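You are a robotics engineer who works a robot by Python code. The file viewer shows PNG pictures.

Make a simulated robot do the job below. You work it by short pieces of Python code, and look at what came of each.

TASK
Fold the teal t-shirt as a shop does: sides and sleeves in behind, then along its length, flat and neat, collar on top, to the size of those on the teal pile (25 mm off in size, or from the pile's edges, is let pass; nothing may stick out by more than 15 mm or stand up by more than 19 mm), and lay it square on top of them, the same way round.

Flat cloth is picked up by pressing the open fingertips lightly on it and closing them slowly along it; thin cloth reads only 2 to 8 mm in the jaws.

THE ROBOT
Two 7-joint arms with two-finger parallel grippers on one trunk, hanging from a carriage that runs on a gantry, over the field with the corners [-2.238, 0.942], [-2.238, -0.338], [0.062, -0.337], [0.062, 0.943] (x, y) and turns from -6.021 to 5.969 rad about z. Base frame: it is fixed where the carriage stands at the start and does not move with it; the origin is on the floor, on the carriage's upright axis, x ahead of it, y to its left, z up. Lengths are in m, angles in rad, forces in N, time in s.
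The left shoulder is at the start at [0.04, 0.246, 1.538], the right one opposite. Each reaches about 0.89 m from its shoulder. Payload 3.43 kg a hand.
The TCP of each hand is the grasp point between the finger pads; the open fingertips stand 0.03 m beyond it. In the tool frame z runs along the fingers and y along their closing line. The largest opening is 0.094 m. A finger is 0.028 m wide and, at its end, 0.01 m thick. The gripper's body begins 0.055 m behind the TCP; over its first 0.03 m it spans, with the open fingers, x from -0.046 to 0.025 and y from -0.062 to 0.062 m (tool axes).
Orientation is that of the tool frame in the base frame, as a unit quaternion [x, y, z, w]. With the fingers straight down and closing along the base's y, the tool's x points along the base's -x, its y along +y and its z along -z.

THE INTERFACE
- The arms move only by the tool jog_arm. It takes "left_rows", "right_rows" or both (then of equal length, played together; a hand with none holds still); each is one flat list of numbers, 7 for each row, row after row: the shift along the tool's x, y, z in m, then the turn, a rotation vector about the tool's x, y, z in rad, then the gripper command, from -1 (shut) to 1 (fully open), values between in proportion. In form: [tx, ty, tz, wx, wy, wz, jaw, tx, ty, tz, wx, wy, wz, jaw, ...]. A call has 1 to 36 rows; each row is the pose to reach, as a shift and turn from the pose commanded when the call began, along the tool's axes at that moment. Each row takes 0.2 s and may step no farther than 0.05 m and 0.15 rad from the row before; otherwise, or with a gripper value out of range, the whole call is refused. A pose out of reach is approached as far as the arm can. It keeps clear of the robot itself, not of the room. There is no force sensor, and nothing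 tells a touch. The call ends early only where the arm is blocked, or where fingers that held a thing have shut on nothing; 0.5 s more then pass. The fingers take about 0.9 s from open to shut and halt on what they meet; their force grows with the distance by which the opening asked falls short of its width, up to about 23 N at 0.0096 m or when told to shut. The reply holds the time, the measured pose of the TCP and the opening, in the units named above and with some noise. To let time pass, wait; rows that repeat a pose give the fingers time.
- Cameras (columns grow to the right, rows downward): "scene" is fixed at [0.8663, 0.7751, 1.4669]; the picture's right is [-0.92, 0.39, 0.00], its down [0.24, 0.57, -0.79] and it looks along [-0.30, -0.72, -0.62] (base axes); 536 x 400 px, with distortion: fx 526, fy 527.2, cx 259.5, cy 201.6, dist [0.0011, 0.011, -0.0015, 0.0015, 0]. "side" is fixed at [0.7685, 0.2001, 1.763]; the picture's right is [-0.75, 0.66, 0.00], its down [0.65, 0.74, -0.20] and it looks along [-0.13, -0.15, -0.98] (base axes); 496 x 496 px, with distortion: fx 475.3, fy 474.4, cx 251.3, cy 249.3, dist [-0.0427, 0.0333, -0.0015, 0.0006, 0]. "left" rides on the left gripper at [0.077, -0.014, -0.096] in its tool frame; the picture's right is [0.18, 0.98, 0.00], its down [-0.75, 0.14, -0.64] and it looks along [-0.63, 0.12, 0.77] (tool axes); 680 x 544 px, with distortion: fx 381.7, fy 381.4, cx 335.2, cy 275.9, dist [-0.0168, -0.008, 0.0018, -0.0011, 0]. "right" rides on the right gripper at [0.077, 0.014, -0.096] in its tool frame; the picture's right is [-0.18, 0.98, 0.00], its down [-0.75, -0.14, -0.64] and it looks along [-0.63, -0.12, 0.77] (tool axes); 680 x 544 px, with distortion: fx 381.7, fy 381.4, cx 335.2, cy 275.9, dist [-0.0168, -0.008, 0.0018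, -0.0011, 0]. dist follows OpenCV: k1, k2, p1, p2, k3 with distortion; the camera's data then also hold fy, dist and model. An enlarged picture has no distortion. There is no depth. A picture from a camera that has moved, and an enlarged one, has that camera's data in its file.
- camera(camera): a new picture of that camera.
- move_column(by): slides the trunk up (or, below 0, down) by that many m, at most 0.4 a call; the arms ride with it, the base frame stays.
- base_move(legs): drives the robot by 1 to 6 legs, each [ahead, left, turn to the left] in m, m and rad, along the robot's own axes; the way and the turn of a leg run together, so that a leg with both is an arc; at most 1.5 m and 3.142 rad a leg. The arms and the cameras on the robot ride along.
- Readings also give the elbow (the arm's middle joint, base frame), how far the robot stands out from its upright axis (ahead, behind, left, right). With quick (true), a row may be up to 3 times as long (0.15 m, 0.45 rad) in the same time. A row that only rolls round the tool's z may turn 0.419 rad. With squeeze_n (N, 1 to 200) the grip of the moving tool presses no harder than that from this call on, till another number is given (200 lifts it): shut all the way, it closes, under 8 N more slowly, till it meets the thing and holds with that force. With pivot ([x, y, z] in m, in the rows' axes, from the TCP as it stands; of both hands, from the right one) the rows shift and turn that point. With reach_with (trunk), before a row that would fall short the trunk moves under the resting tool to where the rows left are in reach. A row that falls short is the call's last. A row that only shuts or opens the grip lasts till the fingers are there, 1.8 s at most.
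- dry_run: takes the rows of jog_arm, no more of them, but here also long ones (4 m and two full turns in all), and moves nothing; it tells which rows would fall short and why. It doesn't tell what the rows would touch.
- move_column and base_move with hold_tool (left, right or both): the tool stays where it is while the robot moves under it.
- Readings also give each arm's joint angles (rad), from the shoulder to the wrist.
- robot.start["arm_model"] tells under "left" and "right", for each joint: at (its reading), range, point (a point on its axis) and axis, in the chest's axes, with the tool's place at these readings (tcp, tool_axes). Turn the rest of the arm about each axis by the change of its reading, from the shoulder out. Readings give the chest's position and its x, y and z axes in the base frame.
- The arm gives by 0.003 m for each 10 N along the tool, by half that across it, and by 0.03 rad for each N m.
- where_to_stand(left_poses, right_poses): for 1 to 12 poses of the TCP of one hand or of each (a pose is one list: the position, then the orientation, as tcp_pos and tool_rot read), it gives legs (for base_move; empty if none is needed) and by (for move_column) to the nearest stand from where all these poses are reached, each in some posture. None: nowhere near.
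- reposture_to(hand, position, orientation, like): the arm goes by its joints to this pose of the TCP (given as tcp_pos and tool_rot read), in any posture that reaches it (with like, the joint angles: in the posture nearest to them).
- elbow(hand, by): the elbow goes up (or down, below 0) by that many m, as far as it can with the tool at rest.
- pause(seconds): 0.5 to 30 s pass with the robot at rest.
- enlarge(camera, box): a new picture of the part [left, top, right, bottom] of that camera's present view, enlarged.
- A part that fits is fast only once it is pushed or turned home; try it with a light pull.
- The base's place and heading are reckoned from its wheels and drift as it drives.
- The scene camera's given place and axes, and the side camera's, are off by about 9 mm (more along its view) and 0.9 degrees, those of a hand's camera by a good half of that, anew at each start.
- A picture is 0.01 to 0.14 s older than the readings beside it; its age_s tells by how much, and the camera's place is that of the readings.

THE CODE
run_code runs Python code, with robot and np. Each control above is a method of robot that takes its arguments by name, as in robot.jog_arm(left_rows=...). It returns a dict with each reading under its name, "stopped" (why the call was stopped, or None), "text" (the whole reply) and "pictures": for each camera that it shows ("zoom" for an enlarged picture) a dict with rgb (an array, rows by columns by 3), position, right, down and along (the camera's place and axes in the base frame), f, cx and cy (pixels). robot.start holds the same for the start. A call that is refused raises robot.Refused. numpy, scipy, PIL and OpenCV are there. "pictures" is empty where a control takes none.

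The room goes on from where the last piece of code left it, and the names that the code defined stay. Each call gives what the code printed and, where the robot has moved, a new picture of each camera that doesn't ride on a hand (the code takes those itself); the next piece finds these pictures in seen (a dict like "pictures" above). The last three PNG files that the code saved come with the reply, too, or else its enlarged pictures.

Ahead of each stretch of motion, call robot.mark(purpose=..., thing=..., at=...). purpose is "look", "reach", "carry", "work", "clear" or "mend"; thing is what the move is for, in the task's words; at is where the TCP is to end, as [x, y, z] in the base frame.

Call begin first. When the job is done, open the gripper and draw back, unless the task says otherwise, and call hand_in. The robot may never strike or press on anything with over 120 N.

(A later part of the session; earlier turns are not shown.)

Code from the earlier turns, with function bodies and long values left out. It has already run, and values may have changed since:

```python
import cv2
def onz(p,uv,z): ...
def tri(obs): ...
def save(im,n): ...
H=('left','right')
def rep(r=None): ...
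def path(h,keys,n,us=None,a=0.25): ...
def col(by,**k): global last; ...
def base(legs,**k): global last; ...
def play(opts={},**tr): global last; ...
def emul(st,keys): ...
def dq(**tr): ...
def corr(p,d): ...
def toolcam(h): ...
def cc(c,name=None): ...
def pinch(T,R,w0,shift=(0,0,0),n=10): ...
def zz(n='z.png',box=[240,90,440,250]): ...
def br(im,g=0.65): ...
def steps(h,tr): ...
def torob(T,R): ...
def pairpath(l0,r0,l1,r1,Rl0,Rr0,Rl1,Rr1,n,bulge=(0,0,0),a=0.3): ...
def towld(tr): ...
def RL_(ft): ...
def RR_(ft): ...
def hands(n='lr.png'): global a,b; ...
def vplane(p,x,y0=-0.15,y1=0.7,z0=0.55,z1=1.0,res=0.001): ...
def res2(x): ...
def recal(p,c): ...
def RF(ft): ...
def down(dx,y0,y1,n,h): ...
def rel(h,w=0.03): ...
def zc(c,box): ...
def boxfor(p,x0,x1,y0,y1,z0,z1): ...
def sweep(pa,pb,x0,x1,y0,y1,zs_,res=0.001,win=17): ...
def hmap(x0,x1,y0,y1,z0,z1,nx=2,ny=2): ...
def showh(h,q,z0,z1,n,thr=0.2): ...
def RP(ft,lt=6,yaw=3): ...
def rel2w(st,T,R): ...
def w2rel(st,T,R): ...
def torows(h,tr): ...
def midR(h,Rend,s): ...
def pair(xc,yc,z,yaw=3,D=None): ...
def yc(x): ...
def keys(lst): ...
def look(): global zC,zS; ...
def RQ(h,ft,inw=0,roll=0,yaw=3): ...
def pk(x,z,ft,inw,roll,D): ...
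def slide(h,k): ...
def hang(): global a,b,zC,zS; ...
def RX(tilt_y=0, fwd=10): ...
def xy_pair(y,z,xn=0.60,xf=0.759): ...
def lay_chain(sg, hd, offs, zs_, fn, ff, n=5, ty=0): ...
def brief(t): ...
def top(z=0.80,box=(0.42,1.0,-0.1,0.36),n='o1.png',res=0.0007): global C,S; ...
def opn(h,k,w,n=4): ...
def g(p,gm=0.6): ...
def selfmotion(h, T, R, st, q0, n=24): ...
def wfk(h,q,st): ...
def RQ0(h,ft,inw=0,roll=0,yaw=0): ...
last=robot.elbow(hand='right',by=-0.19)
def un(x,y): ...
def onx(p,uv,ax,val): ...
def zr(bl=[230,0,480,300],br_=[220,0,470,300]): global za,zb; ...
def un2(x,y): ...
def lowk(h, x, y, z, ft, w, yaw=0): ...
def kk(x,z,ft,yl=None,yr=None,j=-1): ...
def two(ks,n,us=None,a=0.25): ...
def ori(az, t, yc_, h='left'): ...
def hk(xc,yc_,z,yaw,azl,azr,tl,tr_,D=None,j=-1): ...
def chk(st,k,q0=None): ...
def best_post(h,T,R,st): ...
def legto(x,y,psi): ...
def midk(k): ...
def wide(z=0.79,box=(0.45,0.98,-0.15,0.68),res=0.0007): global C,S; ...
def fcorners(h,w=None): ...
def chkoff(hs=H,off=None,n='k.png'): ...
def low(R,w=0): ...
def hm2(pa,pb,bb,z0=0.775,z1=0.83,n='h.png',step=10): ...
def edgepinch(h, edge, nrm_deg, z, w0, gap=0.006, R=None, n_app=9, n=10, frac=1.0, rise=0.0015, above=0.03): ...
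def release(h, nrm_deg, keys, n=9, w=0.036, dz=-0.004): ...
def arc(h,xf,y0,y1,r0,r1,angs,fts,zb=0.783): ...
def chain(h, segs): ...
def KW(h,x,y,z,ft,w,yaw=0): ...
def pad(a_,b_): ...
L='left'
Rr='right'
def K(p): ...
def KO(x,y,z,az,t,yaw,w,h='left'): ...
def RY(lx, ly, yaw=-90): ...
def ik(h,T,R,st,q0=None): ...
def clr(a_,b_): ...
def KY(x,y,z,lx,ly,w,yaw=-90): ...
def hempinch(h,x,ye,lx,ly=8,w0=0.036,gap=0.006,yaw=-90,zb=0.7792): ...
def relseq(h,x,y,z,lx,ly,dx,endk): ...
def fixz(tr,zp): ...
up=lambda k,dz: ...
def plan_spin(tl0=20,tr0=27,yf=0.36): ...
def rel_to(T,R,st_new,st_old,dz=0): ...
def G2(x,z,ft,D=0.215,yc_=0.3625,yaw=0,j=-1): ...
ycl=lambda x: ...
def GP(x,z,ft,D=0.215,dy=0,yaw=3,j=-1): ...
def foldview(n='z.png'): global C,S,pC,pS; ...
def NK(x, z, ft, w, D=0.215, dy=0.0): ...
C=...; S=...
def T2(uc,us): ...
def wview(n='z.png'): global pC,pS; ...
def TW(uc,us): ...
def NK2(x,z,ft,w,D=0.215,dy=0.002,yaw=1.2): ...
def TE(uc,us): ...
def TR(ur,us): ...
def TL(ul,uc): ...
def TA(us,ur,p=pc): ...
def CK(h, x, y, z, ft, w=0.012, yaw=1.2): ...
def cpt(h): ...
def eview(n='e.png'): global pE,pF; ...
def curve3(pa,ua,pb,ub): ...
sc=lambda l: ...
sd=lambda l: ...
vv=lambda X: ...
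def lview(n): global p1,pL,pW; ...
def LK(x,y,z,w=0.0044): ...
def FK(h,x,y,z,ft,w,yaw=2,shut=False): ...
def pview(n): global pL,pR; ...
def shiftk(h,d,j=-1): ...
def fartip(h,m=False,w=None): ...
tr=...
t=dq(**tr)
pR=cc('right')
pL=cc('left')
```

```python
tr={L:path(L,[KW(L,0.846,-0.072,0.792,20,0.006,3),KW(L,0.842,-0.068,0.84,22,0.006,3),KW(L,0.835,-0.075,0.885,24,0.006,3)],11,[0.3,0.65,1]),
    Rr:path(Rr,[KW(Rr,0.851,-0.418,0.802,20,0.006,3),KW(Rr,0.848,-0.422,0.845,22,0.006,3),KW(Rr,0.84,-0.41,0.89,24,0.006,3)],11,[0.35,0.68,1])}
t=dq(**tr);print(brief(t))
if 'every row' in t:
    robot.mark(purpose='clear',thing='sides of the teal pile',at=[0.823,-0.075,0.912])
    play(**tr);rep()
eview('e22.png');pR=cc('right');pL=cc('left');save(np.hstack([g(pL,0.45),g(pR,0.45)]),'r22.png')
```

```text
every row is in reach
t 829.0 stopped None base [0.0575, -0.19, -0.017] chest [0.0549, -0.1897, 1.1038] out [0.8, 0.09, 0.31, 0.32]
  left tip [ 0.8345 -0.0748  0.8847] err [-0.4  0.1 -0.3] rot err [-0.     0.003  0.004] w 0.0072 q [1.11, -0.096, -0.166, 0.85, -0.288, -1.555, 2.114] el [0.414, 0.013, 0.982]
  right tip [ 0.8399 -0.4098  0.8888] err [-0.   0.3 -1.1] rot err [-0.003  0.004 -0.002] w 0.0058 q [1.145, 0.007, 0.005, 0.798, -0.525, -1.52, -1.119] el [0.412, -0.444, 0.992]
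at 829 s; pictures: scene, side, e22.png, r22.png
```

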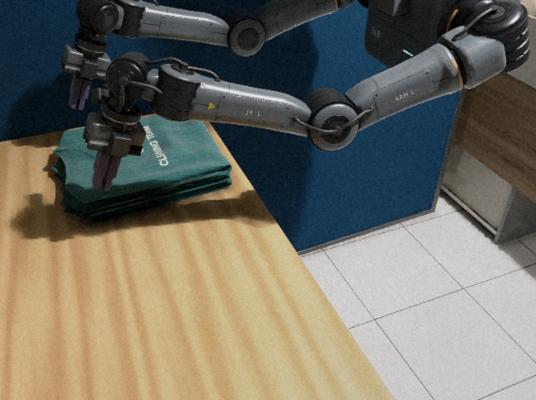

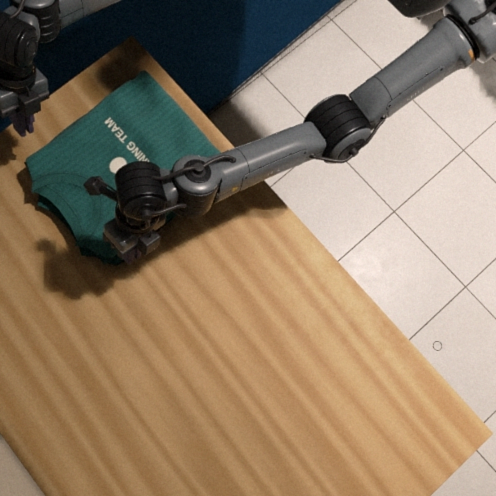

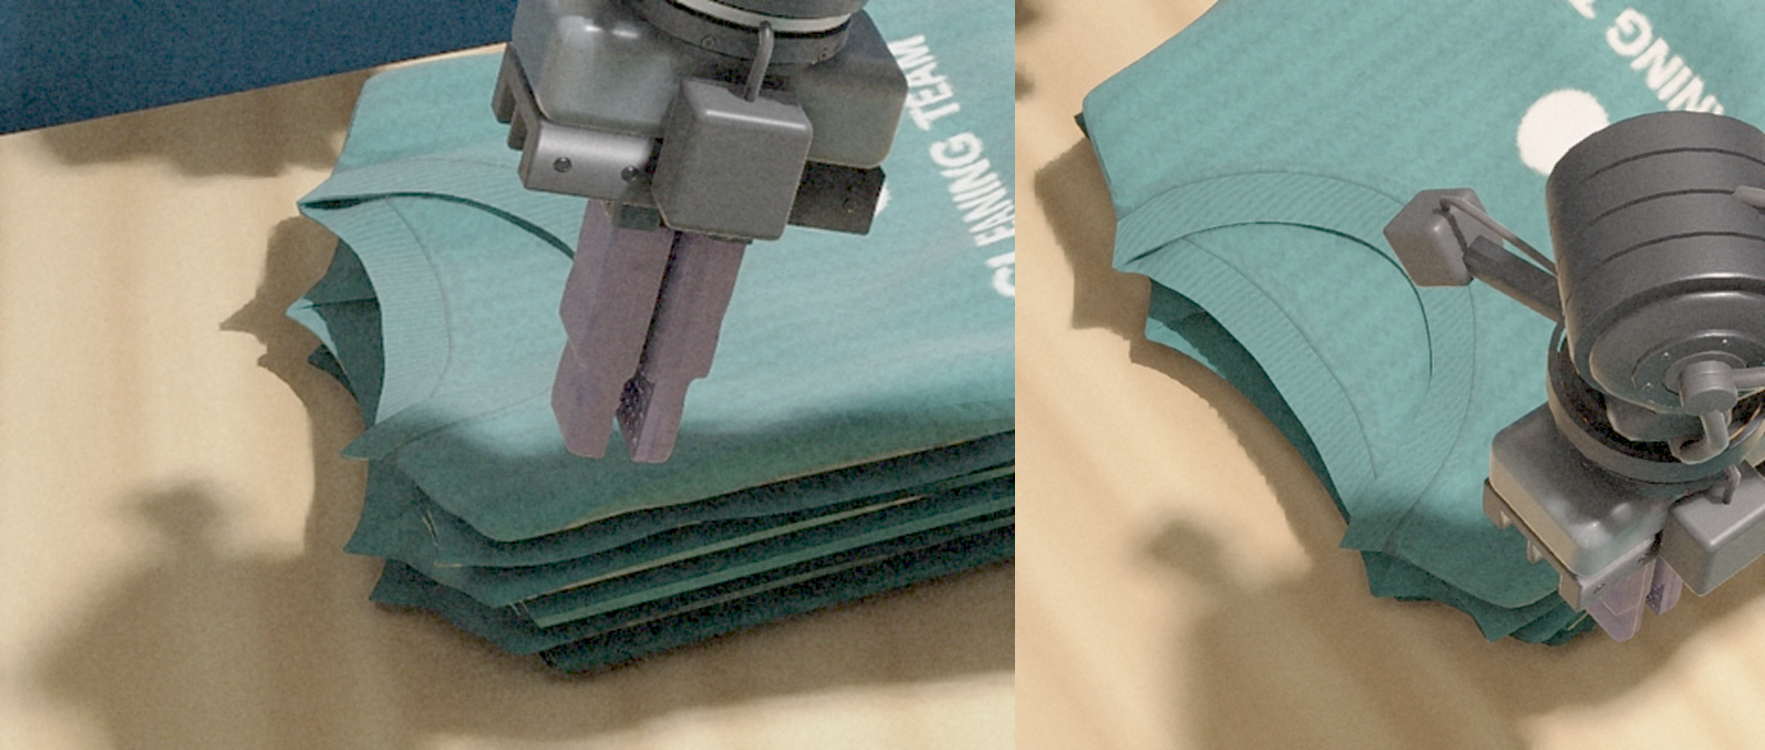

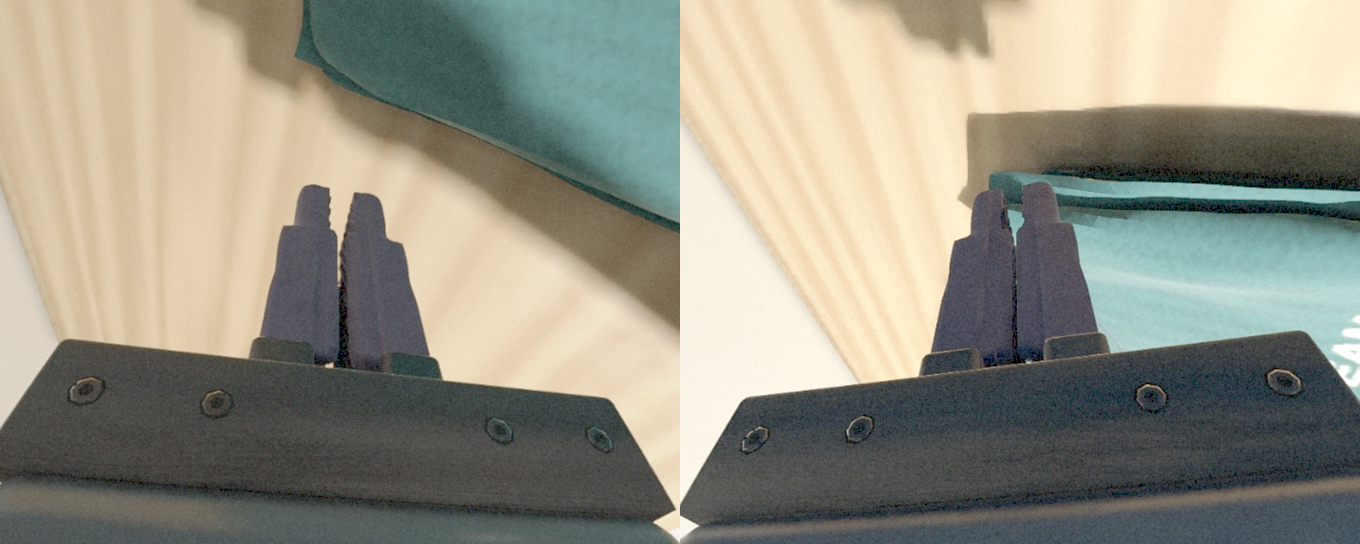

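```python
pl=zc('left',[250,0,400,120]);pr=zc('right',[280,140,430,260])
ps1=zc('side',[70,235,125,290]);ps2=zc('side',[12,140,67,195])
pc1=zc('scene',[62,180,122,225]);pc2=zc('scene',[50,118,110,163])
def sq(p,gm=0.45,H_=500):
    a=g(p,gm);return cv2.resize(a,(int(round(a.shape[1]*H_/a.shape[0])),H_),interpolation=cv2.INTER_CUBIC)
save(np.hstack([sq(pl),sq(ps1),sq(pc1)]),'cl.png');save(np.hstack([sq(pr),sq(ps2),sq(pc2)]),'cr.png')
print([sq(p).shape[1] for p in (pl,ps1,pc1)])
```

```text
[624, 500, 677]
at 829 s; pictures: cl.png, cr.png
```

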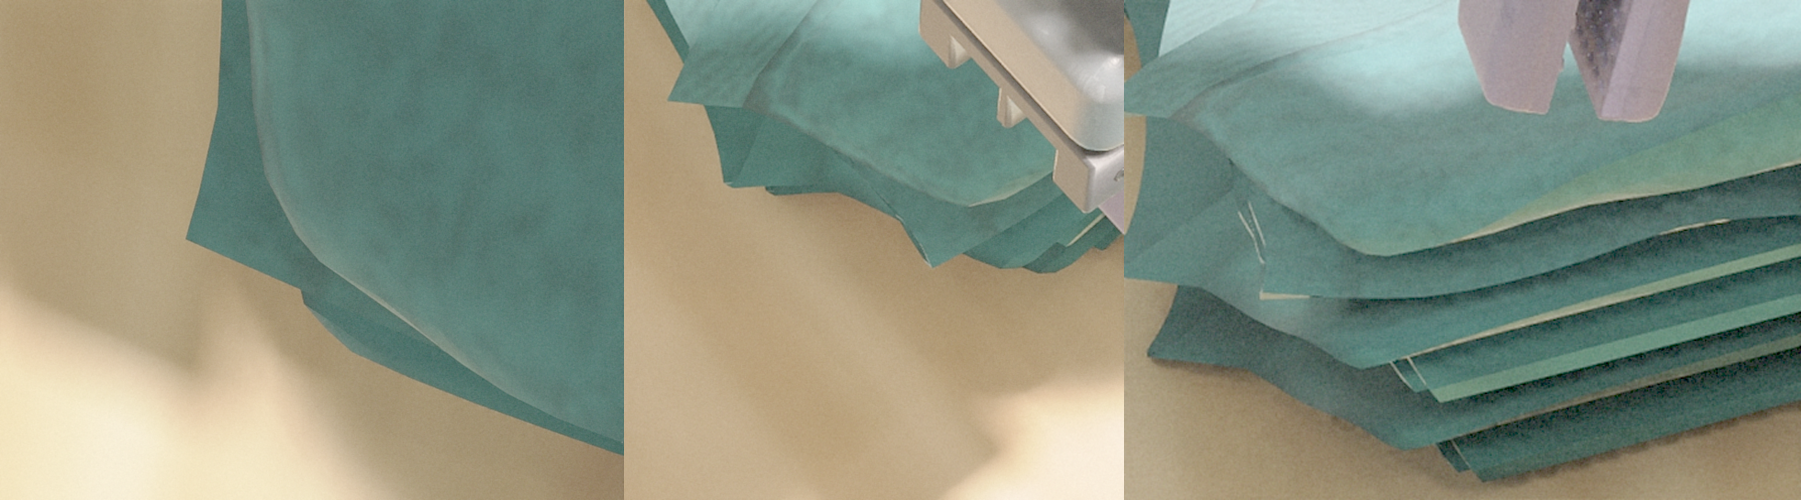

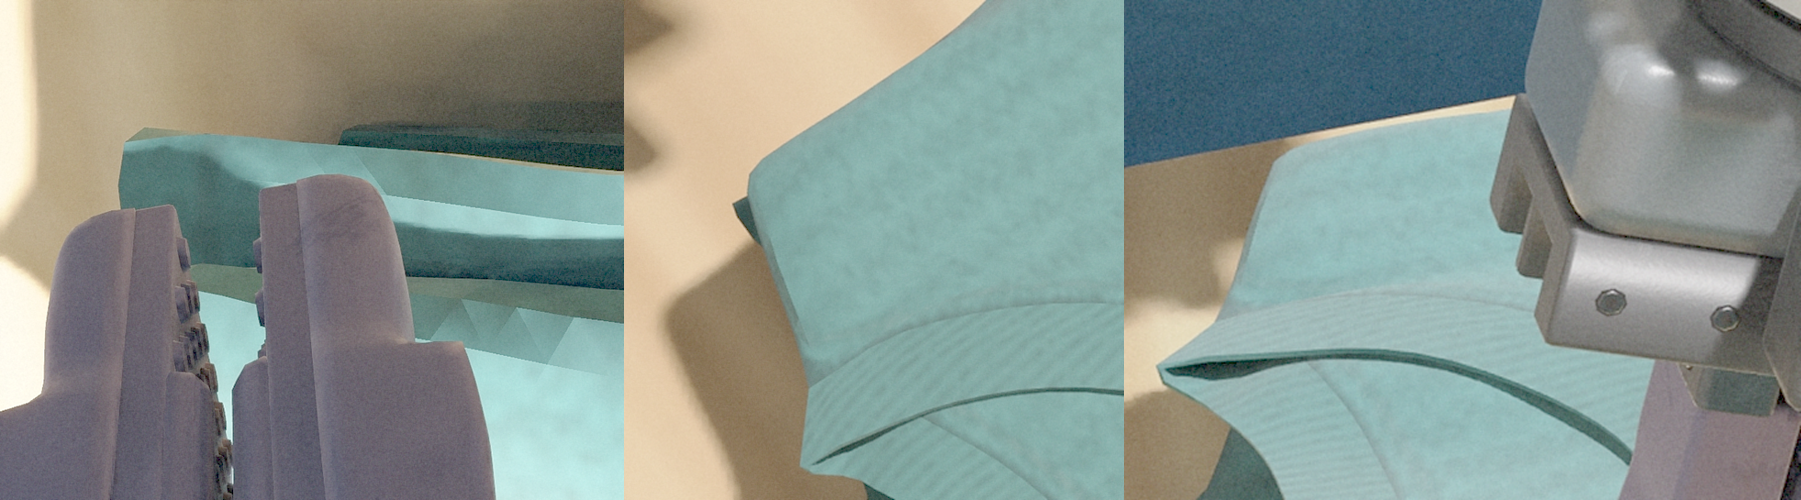

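```python
def U(p,uv,off): return (np.array(uv,float)-[off,0])*p['rgb'].shape[0]/500
hemL,e=tri([(pl,U(pl,(187,239),0)),(ps1,U(ps1,(932,267),624)),(pc1,U(pc1,(1261,298),1124))]);print('hem L',hemL.round(4),np.round(e,4))
O=curve3(pc1,[U(pc1,u,1124) for u in ((1235,163),(1280,198),(1320,228),(1345,246),(1375,255),(1420,252),(1480,236))],pl,[U(pl,u,0) for u in ((248,0),(255,100),(268,180),(295,228),(325,263),(400,315),(520,400))]).round(4);print(O)
print('dist',np.linalg.norm(O[:,:2]-hemL[:2],axis=1).round(4))
O2=onz(ps1,np.array([U(ps1,u,624) for u in ((850,160),(900,183),(940,201),(968,206),(1010,198))]),0.826).round(4);print(O2,np.linalg.norm(O2[:,:2]-hemL[:2],axis=1).round(4))
hemR,e=tri([(pr,U(pr,(124,143),0)),(ps2,U(ps2,(733,206),624))]);print('hem R',hemR.round(4),np.round(e,4))
print('R sh',[ (lambda r:(r[0].round(4),np.round(r[1],4)))(tri([(pc2,U(pc2,a_,1124)),(ps2,U(ps2,b_,624))])) for a_,b_ in (((1278,160),(750,176)),((1292,148),(765,157)))])
bb=(0.80,0.90,-0.39,-0.32)
pa=zc('side',boxfor(S,*bb,0.82,0.86));pb=zc('scene',boxfor(C,*bb,0.82,0.86));h,q=hm2(pa,pb,bb,0.82,0.865)
```

```text
hem L [ 0.8909 -0.1105  0.8261] [0.0009 0.0015 0.0009]
[[ 8.873e-01 -1.345e-01  8.357e-01  3.600e-03]
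 [ 8.845e-01 -1.301e-01  8.314e-01  0.000e+00]
 [ 8.791e-01 -1.182e-01  8.316e-01  0.000e+00]
 [ 8.757e-01 -1.145e-01  8.293e-01  1.000e-04]
 [ 8.711e-01 -1.120e-01  8.277e-01  0.000e+00]
 [ 8.636e-01 -1.102e-01  8.275e-01  0.000e+00]
 [ 8.532e-01 -1.084e-01  8.294e-01  0.000e+00]]
dist [0.0243 0.0206 0.0141 0.0157 0.0199 0.0273 0.0378]
[[ 0.8896 -0.1433  0.826 ]
 [ 0.8843 -0.1318  0.826 ]
 [ 0.88   -0.1227  0.826 ]
 [ 0.876  -0.1177  0.826 ]
 [ 0.8678 -0.1131  0.826 ]] [0.0329 0.0223 0.0164 0.0166 0.0232]
hem R [ 0.8867 -0.3941  0.8265] [0.0007 0.0007]
R sh [(array([ 0.8791, -0.391 ,  0.8376]), array([0.0004, 0.0004])), (array([ 0.8747, -0.3918,  0.8391]), array([0.0015, 0.0015]))]
   y: -325 -335 -345 -355 -365 -375 -385
0.897   50   50   54   64   61   59   60
0.891   50   50   53   64   61   56   56
0.885   51   53   54   63   61   58   56
0.879   51   54   54   57   61   62   56
0.873   52   73   55   57   62   62   50
0.867   53   53   73   58   61   62   49
0.861   53   53   53   58   61   62   63
0.855   54   53   54   43   61   63   63
0.849   54   54   54   43   76   63   63
0.843   54   54   86  nan   76   74   63
0.837  nan  nan  nan  nan   76   75   63
0.831  nan  nan  nan  nan  nan  nan  nan
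0.825  nan  nan  nan  nan  nan  nan  nan
0.819  nan  nan  nan  nan  nan  nan  nan
0.813   59  nan  nan  nan  nan  nan  nan
0.807   65  nan  nan  nan  nan   82   86
0.801   65  nan  nan  nan  nan   83   86
at 829 s; pictures: 1639_zoom.png, 1640_zoom.png
```

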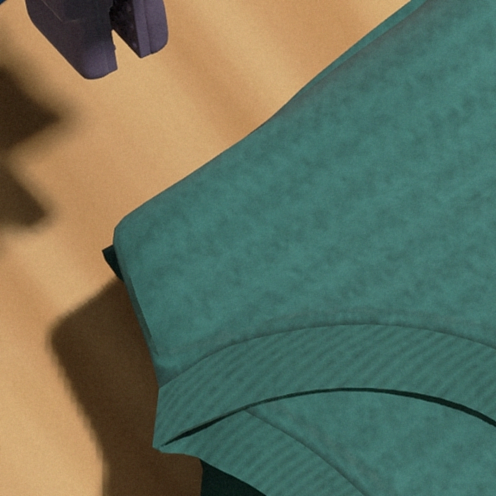

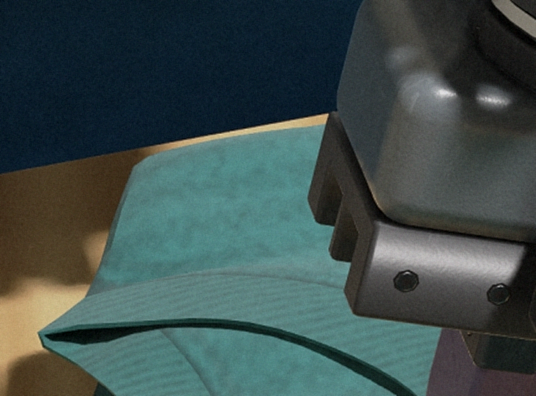

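```python
for ftd in (23,24,25,26,27):
    tr={L:path(L,[CK(L,0.838,-0.122,0.862,ftd,0.006,3),CK(L,0.846,-0.136,0.840,ftd,0.006,3),CK(L,0.846,-0.136,0.8285,ftd,0.006,3),CK(L,0.855,-0.135,0.828,ftd,0.006,3)],14,[0.3,0.5,0.7,1]),
        Rr:path(Rr,[CK(Rr,0.838,-0.36,0.868,ftd,0.006,3),CK(Rr,0.846,-0.347,0.843,ftd,0.006,3),CK(Rr,0.846,-0.347,0.8295,ftd,0.006,3),CK(Rr,0.854,-0.346,0.829,ftd,0.006,3)],14,[0.3,0.5,0.7,1])}
    t=dq(**tr);print(ftd,brief(t))
    if 'every row' in t: break
if 'every row' in t:
    robot.mark(purpose='work',thing='shoulders of the folded teal t-shirt, drawn over the hem',at=[0.854,-0.135,0.861])
    play(**tr);rep();print(cpt(L),cpt(Rr))
eview('e23.png');pR=cc('right');pL=cc('left');save(np.hstack([g(pL,0.45),g(pR,0.45)]),'r23.png');foldview('f23.png')
```

```text
23 left hand : row 11, 12, 13, 14 (row 11: the arm is stretched; short by 0.005 m and 0.
24 left hand : row 12, 13, 14 (row 12: the arm is stretched; short by 0.005 m and 0.0 ra
25 left hand : row 14 (row 14: the arm is stretched; short by 0.004 m and 0.0 rad; the l
26 every row is in reach
t 832.8 stopped None base [0.0576, -0.19, -0.017] chest [0.0552, -0.1899, 1.1031] out [0.83, 0.09, 0.32, 0.31]
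  left tip [ 0.8665 -0.1339  0.8335] err [-0.1  0.3 -0.2] rot err [0.004 0.    0.004] w 0.0058 q [1.381, -0.25, -0.222, 0.159, 0.007, -1.122, 1.958] el [0.424, -0.04, 1.072]
  right tip [ 0.8662 -0.3452  0.8341] err [ 0.7  0.2 -0.6] rot err [ 0.001  0.004 -0.003] w 0.0058 q [1.211, -0.058, -0.178, 0.515, -0.363, -1.251, -1.115] el [0.418, -0.417, 1.013]
[ 0.8549 -0.1346  0.8279] [ 0.8546 -0.3458  0.8285]
at 833 s; pictures: scene, side, e23.png, r23.png, f23.png
```

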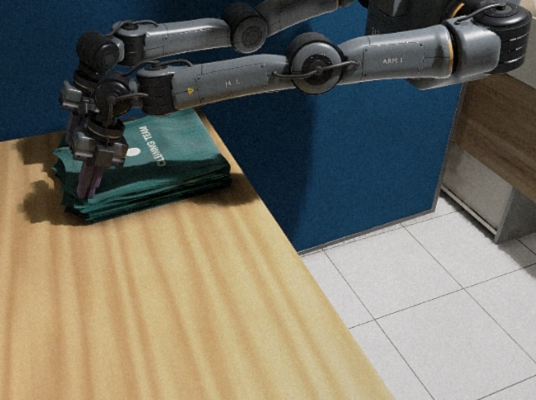

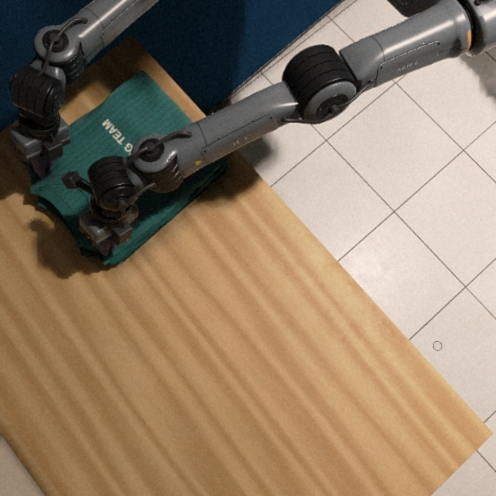

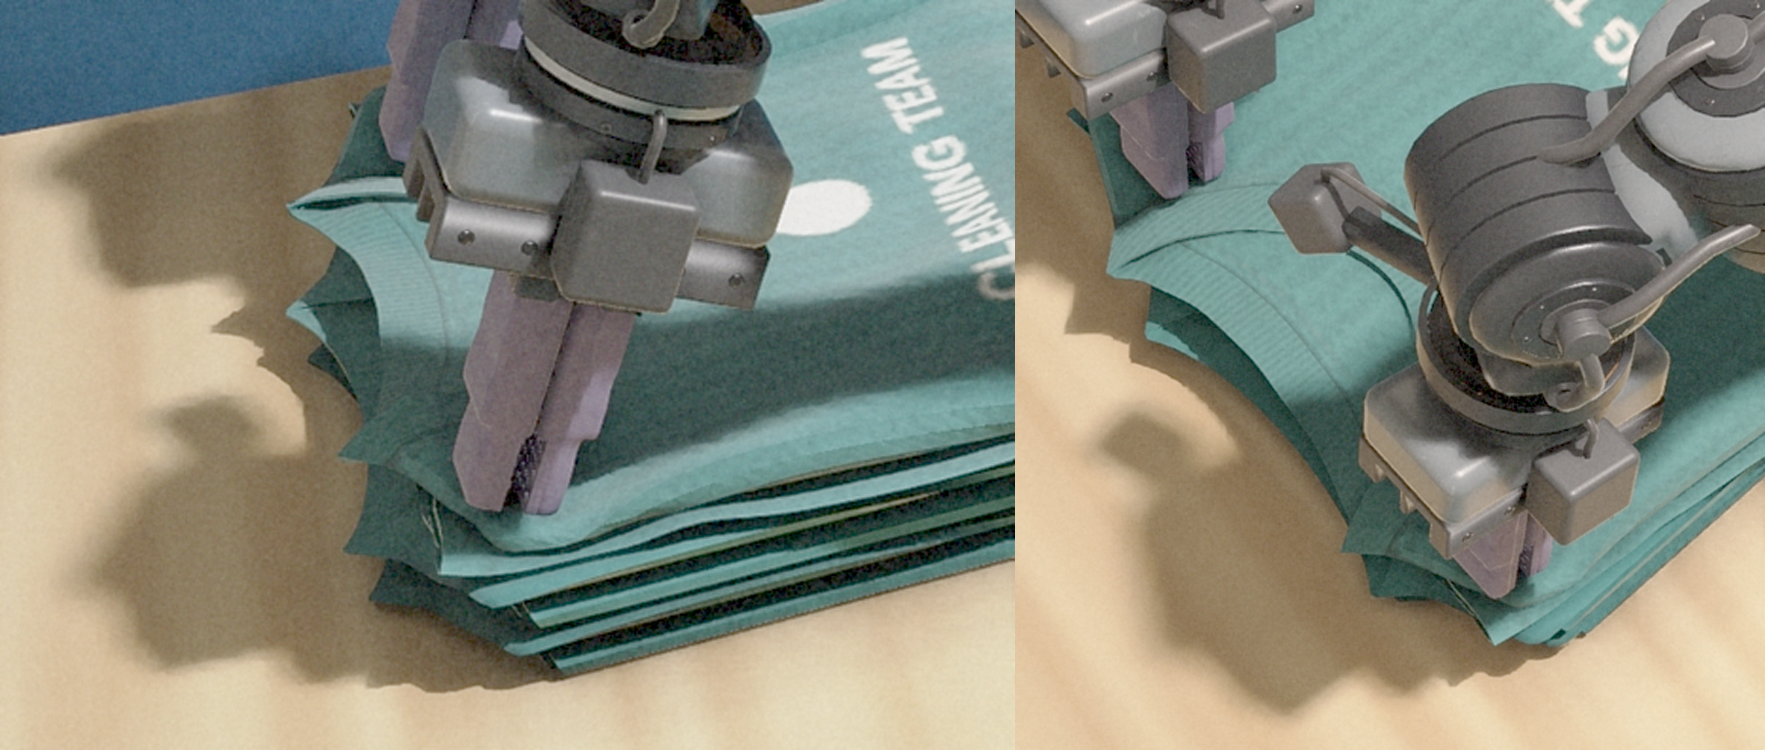

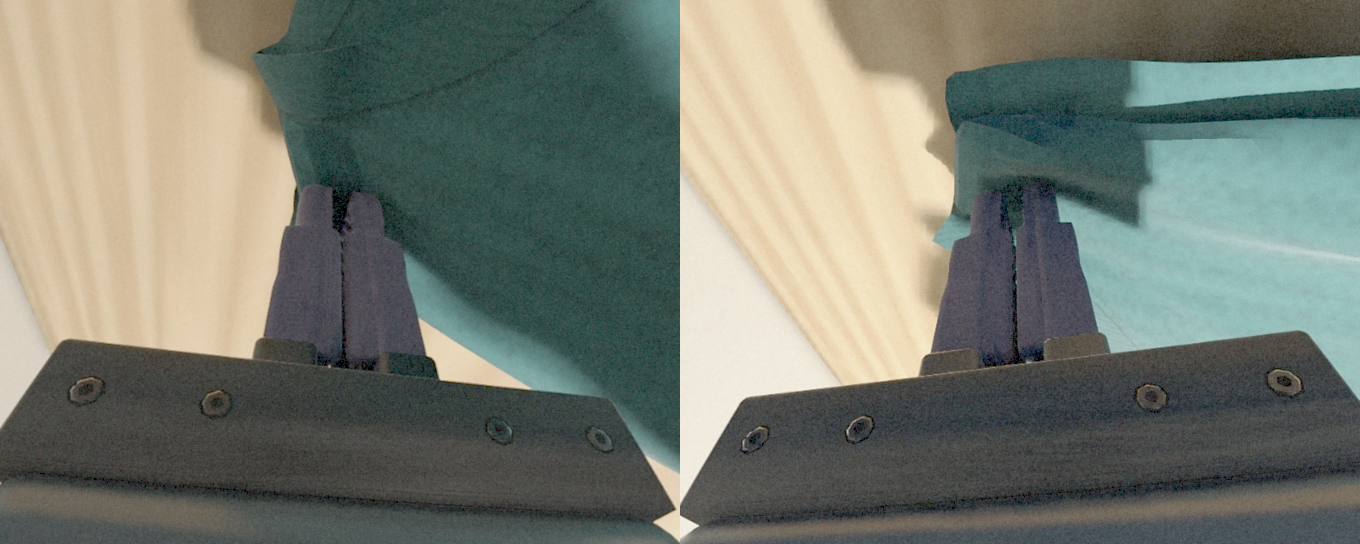

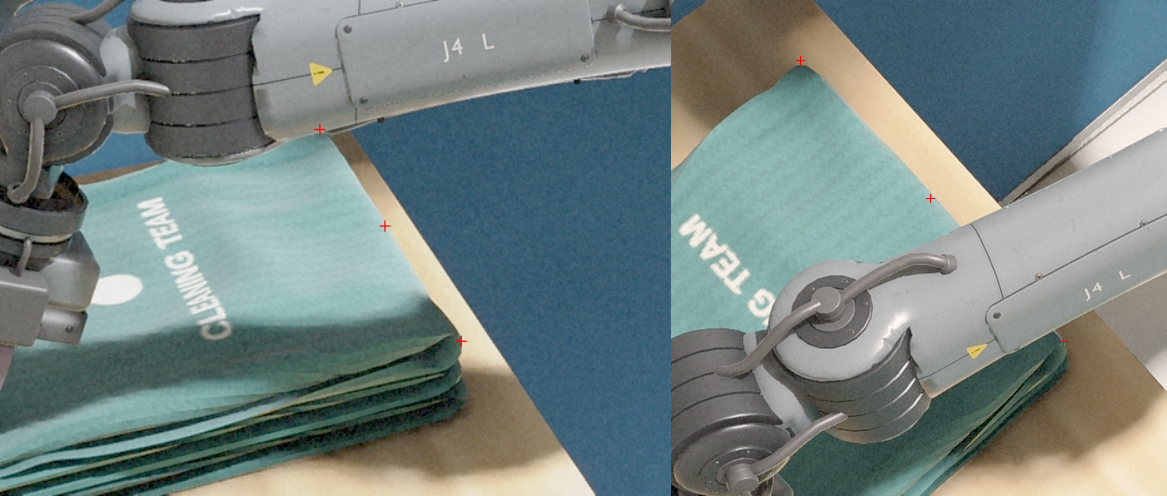

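```python
tr={L:path(L,[CK(L,0.865,-0.130,0.828,31,0.006,3),CK(L,0.868,-0.128,0.838,33,0.006,3),CK(L,0.855,-0.118,0.885,33,0.006,3)],12,[0.45,0.62,1]),
    Rr:path(Rr,[CK(Rr,0.855,-0.346,0.830,27,0.006,3),CK(Rr,0.855,-0.347,0.845,28,0.006,3),CK(Rr,0.835,-0.355,0.895,29,0.006,3)],12,[0.45,0.62,1])}
t=dq(**tr);print(brief(t))
if 'every row' in t:
    robot.mark(purpose='work',thing='left shoulder of the folded teal t-shirt, drawn over the hem',at=[0.861,-0.130,0.86])
    play(**tr);rep()
eview('e24.png')
pl=zc('left',[230,60,430,220]);ps1=zc('side',[70,235,125,290]);pc1=zc('scene',[62,180,122,225])
save(np.hstack([sq(pl),sq(ps1),sq(pc1)]),'cl2.png');foldview('f24.png')
```

```text
every row is in reach
t 835.8 stopped None base [0.0576, -0.19, -0.017] chest [0.0549, -0.1899, 1.1043] out [0.82, 0.09, 0.31, 0.31]
  left tip [ 0.8659 -0.117   0.8907] err [ 0.1  0.5 -1.3] rot err [-0.001  0.005 -0.001] w 0.0061 q [1.141, -0.141, -0.302, 0.761, -0.058, -1.36, 2.014] el [0.414, -0.007, 0.993]
  right tip [ 0.8469 -0.3543  0.9002] err [ 0.6  0.2 -1. ] rot err [-0.002  0.003 -0.002] w 0.0058 q [1.115, -0.045, -0.094, 0.867, -0.466, -1.468, -1.063] el [0.409, -0.423, 0.983]
at 836 s; pictures: scene, side, e24.png, cl2.png, f24.png
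```

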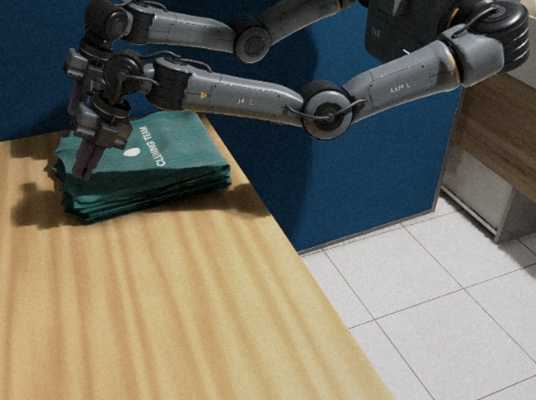

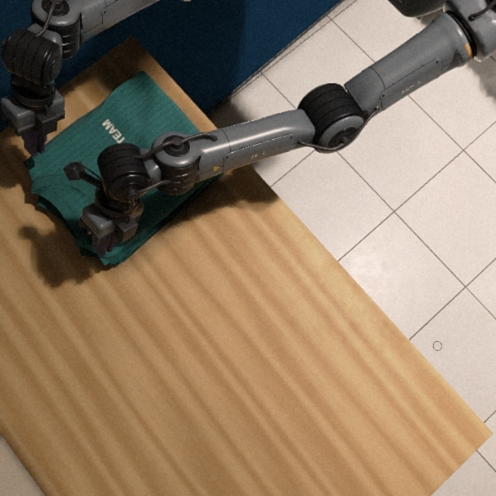

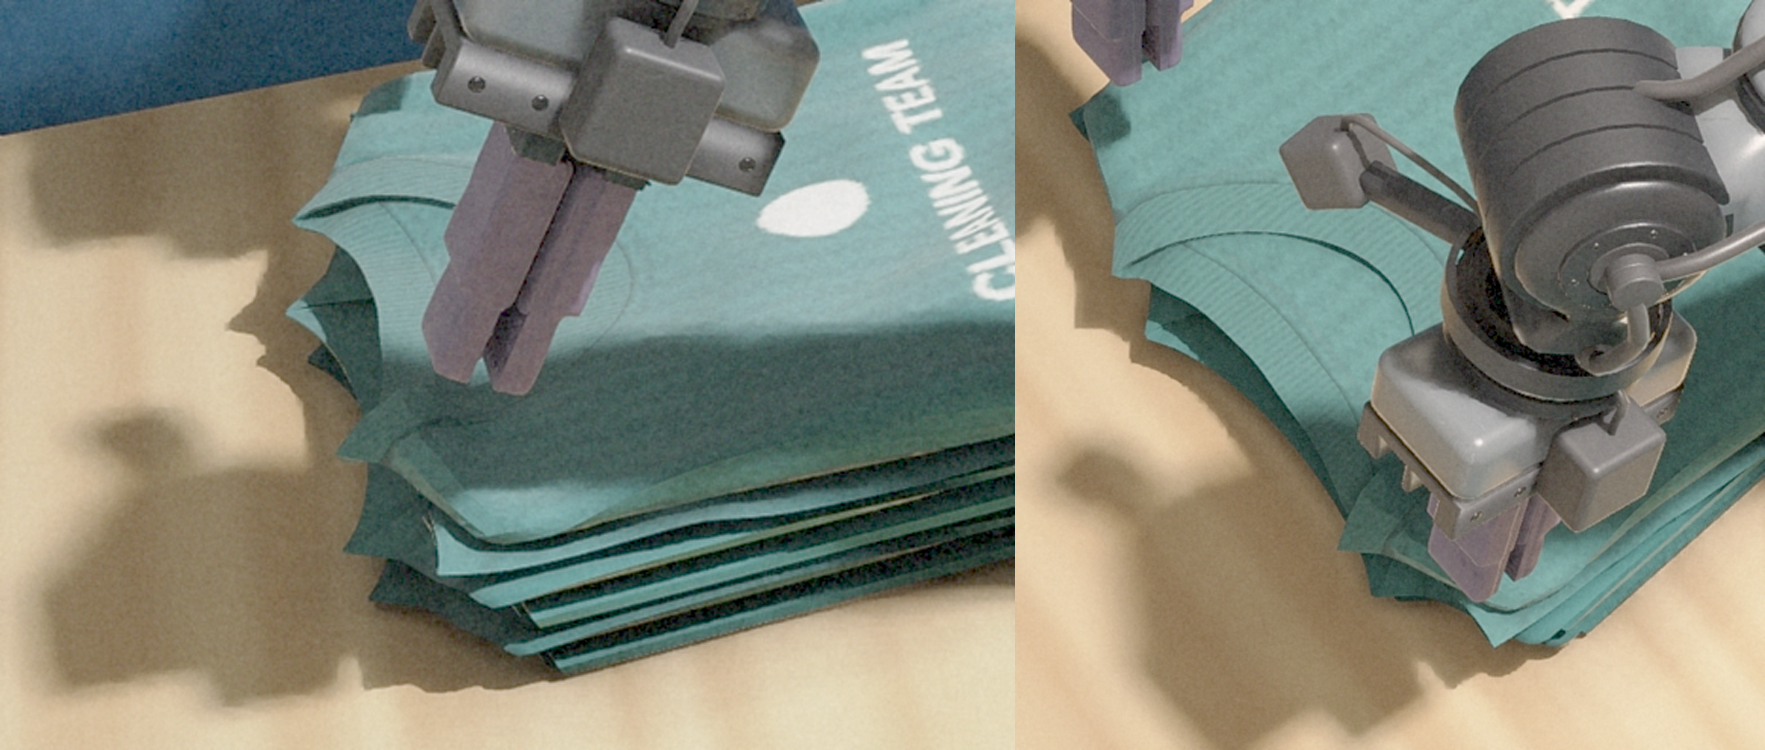

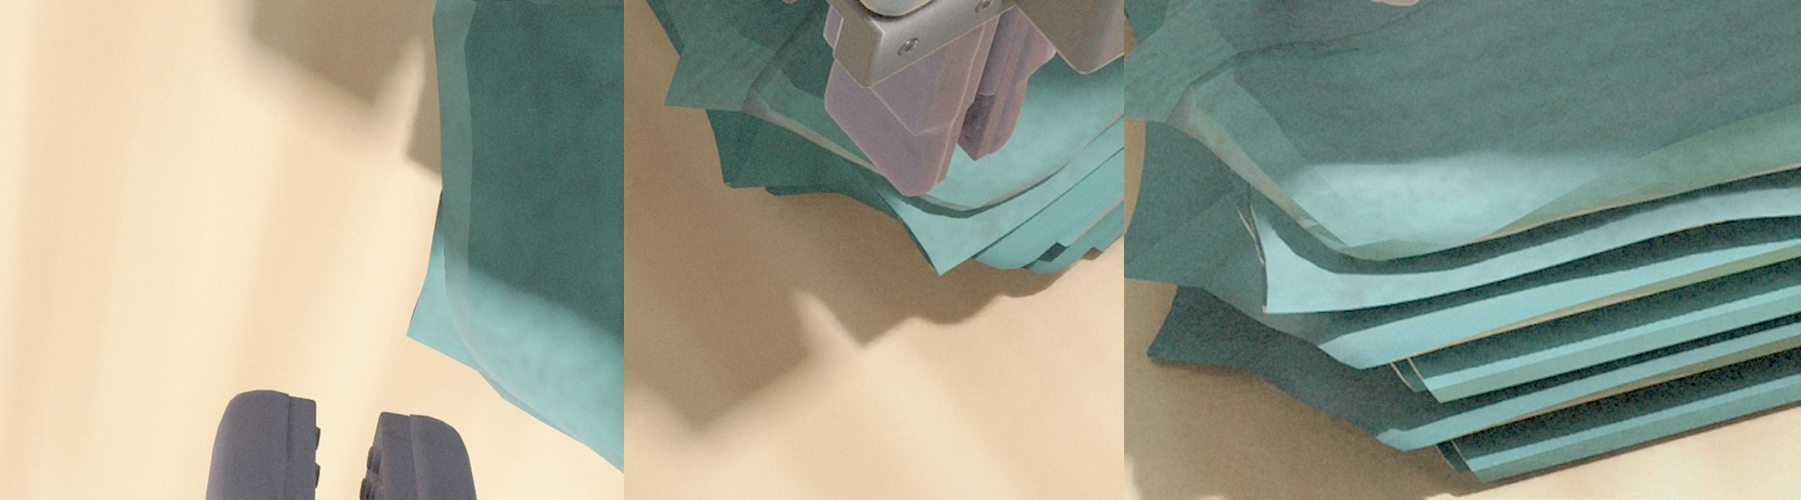

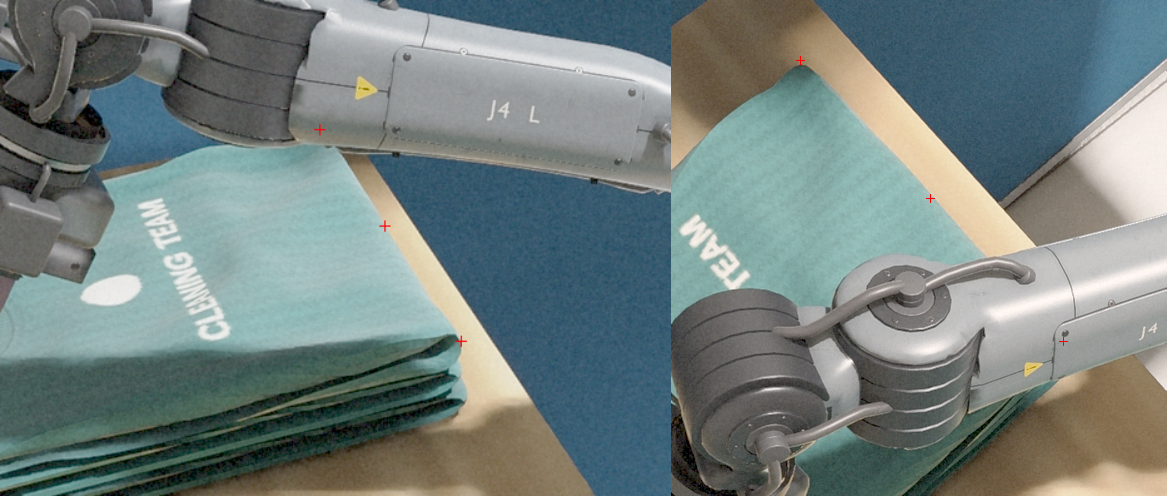

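```python
hemL,e=tri([(pl,U(pl,(407,335),0)),(ps1,U(ps1,(941,275),624)),(pc1,U(pc1,(1266,312),1124))]);print('hem L',hemL.round(4),np.round(e,4))
O=curve3(pc1,[U(pc1,u,1124) for u in ((1235,172),(1280,205),(1320,238),(1345,254),(1375,260),(1420,257),(1480,238))],pl,[U(pl,u,0) for u in ((436,100),(442,190),(444,270),(450,312),(468,355),(500,390),(560,430))]).round(4);print(O)
O2=curve3(pc1,[U(pc1,u,1124) for u in ((1235,172),(1280,205),(1320,238),(1345,254),(1375,260),(1420,257),(1480,238))],ps1,[U(ps1,u,624) for u in ((790,135),(860,168),(900,190),(930,204),(965,210),(1000,204),(1050,175))]).round(4);print(O2)
def pd_(P,Q):
    best=9
    for a_,b_ in zip(Q[:-1],Q[1:]):
        u=np.clip((P-a_)@(b_-a_)/((b_-a_)@(b_-a_)),0,1);best=min(best,np.linalg.norm(P-a_-u*(b_-a_)))
    return best
print(pd_(hemL[:2],O[:,:2]),pd_(hemL[:2],O2[:,:2]))
```

```text
hem L [ 0.8906 -0.1092  0.8234] [0.0006 0.0009 0.0007]
[[ 0.891  -0.1417  0.8309  0.    ]
 [ 0.8847 -0.1272  0.8319  0.    ]
 [ 0.8795 -0.1168  0.8305  0.    ]
 [ 0.876  -0.1125  0.8289  0.    ]
 [ 0.8713 -0.11    0.828   0.    ]
 [ 0.8639 -0.1085  0.8277  0.    ]
 [ 0.8554 -0.1085  0.8294  0.0021]]
[[ 8.911e-01 -1.447e-01  8.288e-01  0.000e+00]
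 [ 8.848e-01 -1.292e-01  8.305e-01  0.000e+00]
 [ 8.795e-01 -1.199e-01  8.282e-01  0.000e+00]
 [ 8.760e-01 -1.168e-01  8.258e-01  1.000e-04]
 [ 8.714e-01 -1.144e-01  8.249e-01  0.000e+00]
 [ 8.639e-01 -1.129e-01  8.245e-01  0.000e+00]
 [ 8.554e-01 -1.104e-01  8.279e-01  2.200e-03]]
0.013490038827542112 0.015451909034713966
at 836 s; pictures: none, as the robot has not moved
```

```python
h1,e1=tri([(pl,U(pl,(407,335),0)),(pc1,U(pc1,(1266,312),1124))]);h2,e2=tri([(ps1,U(ps1,(941,275),624)),(pc1,U(pc1,(1266,312),1124))])
print(h1.round(4),pd_(h1[:2],O[:,:2]),h2.round(4),pd_(h2[:2],O2[:,:2]))
for zt in (0.826,0.829,0.832):
    A1=onz(pl,np.array([U(pl,u,0) for u in ((436,100),(442,190),(444,270),(450,312),(468,355),(500,390))]),zt);H1=onz(pl,[U(pl,(407,335),0)],0.8234)[0]
    A2=onz(ps1,np.array([U(ps1,u,624) for u in ((790,135),(860,168),(900,190),(930,204),(965,210),(1000,204))]),zt);H2=onz(ps1,[U(ps1,(941,275),624)],0.8234)[0]
    print(zt,round(pd_(H1[:2],A1[:,:2]),4),round(pd_(H2[:2],A2[:,:2]),4))
```

```text
[ 0.8909 -0.1085  0.8232] 0.01409893812599424 [ 0.8909 -0.1107  0.8217] 0.014637252900442993
0.826 0.0111 0.0149
0.829 0.0128 0.0146
0.832 0.0146 0.0142
at 836 s; pictures: none, as the robot has not moved
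```

```python
pR=cc('right');pL=cc('left')
pr=zc('right',[330,60,680,340]);ps=zc('side',[15,60,160,205])
save(np.hstack([sq(pr,0.45,750),sq(ps,0.5,750)]),'sr.png');print(sq(pr,0.45,750).shape)
pl=zc('left',[330,120,680,400]);pc=zc('scene',[85,140,240,230])
save(np.hstack([sq(pl,0.45,650),sq(pc,0.45,650)]),'sl.png');print(sq(pl,0.45,650).shape)
```

```text
(750, 936, 3)
(650, 811, 3)
at 836 s; pictures: sr.png, sl.png
```

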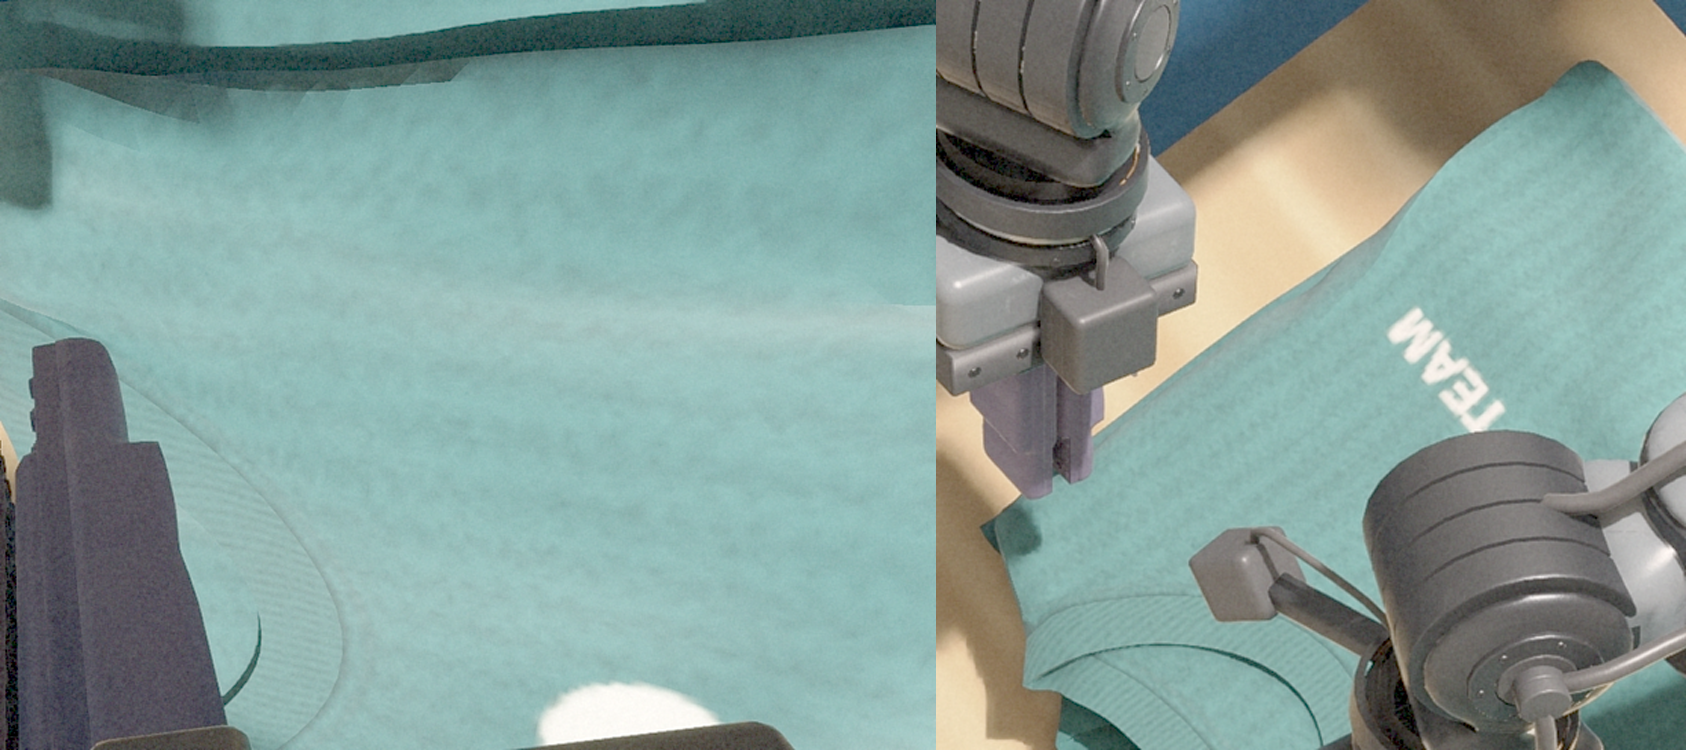

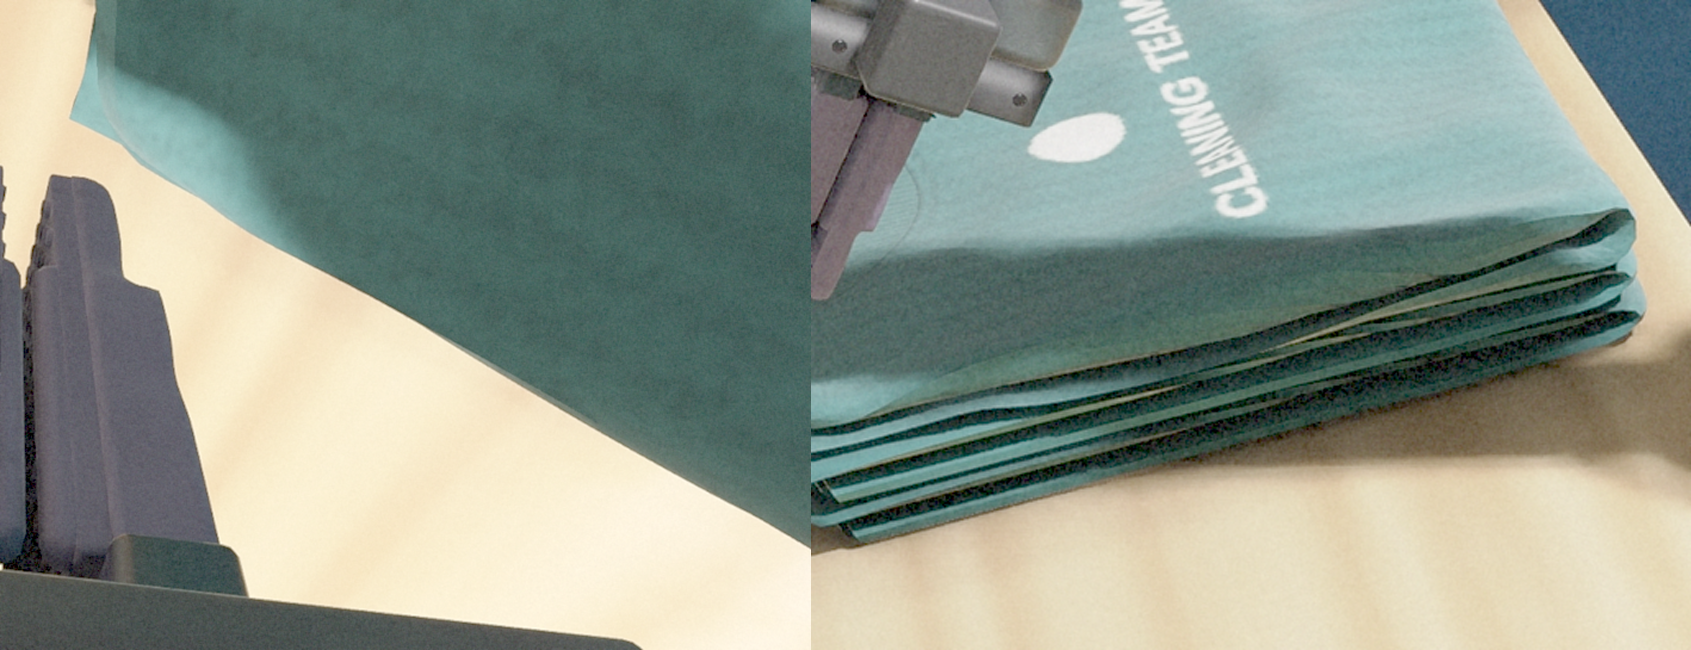

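```python
pr=zc('right',[280,0,680,320]);im=sq(pr,0.42,800);print(im.shape,pr['position'])
save(im,'sr2.png')
```

```text
(800, 998, 3) [ 0.78077407 -0.43147878  1.00199056]
at 836 s; pictures: sr2.png
```

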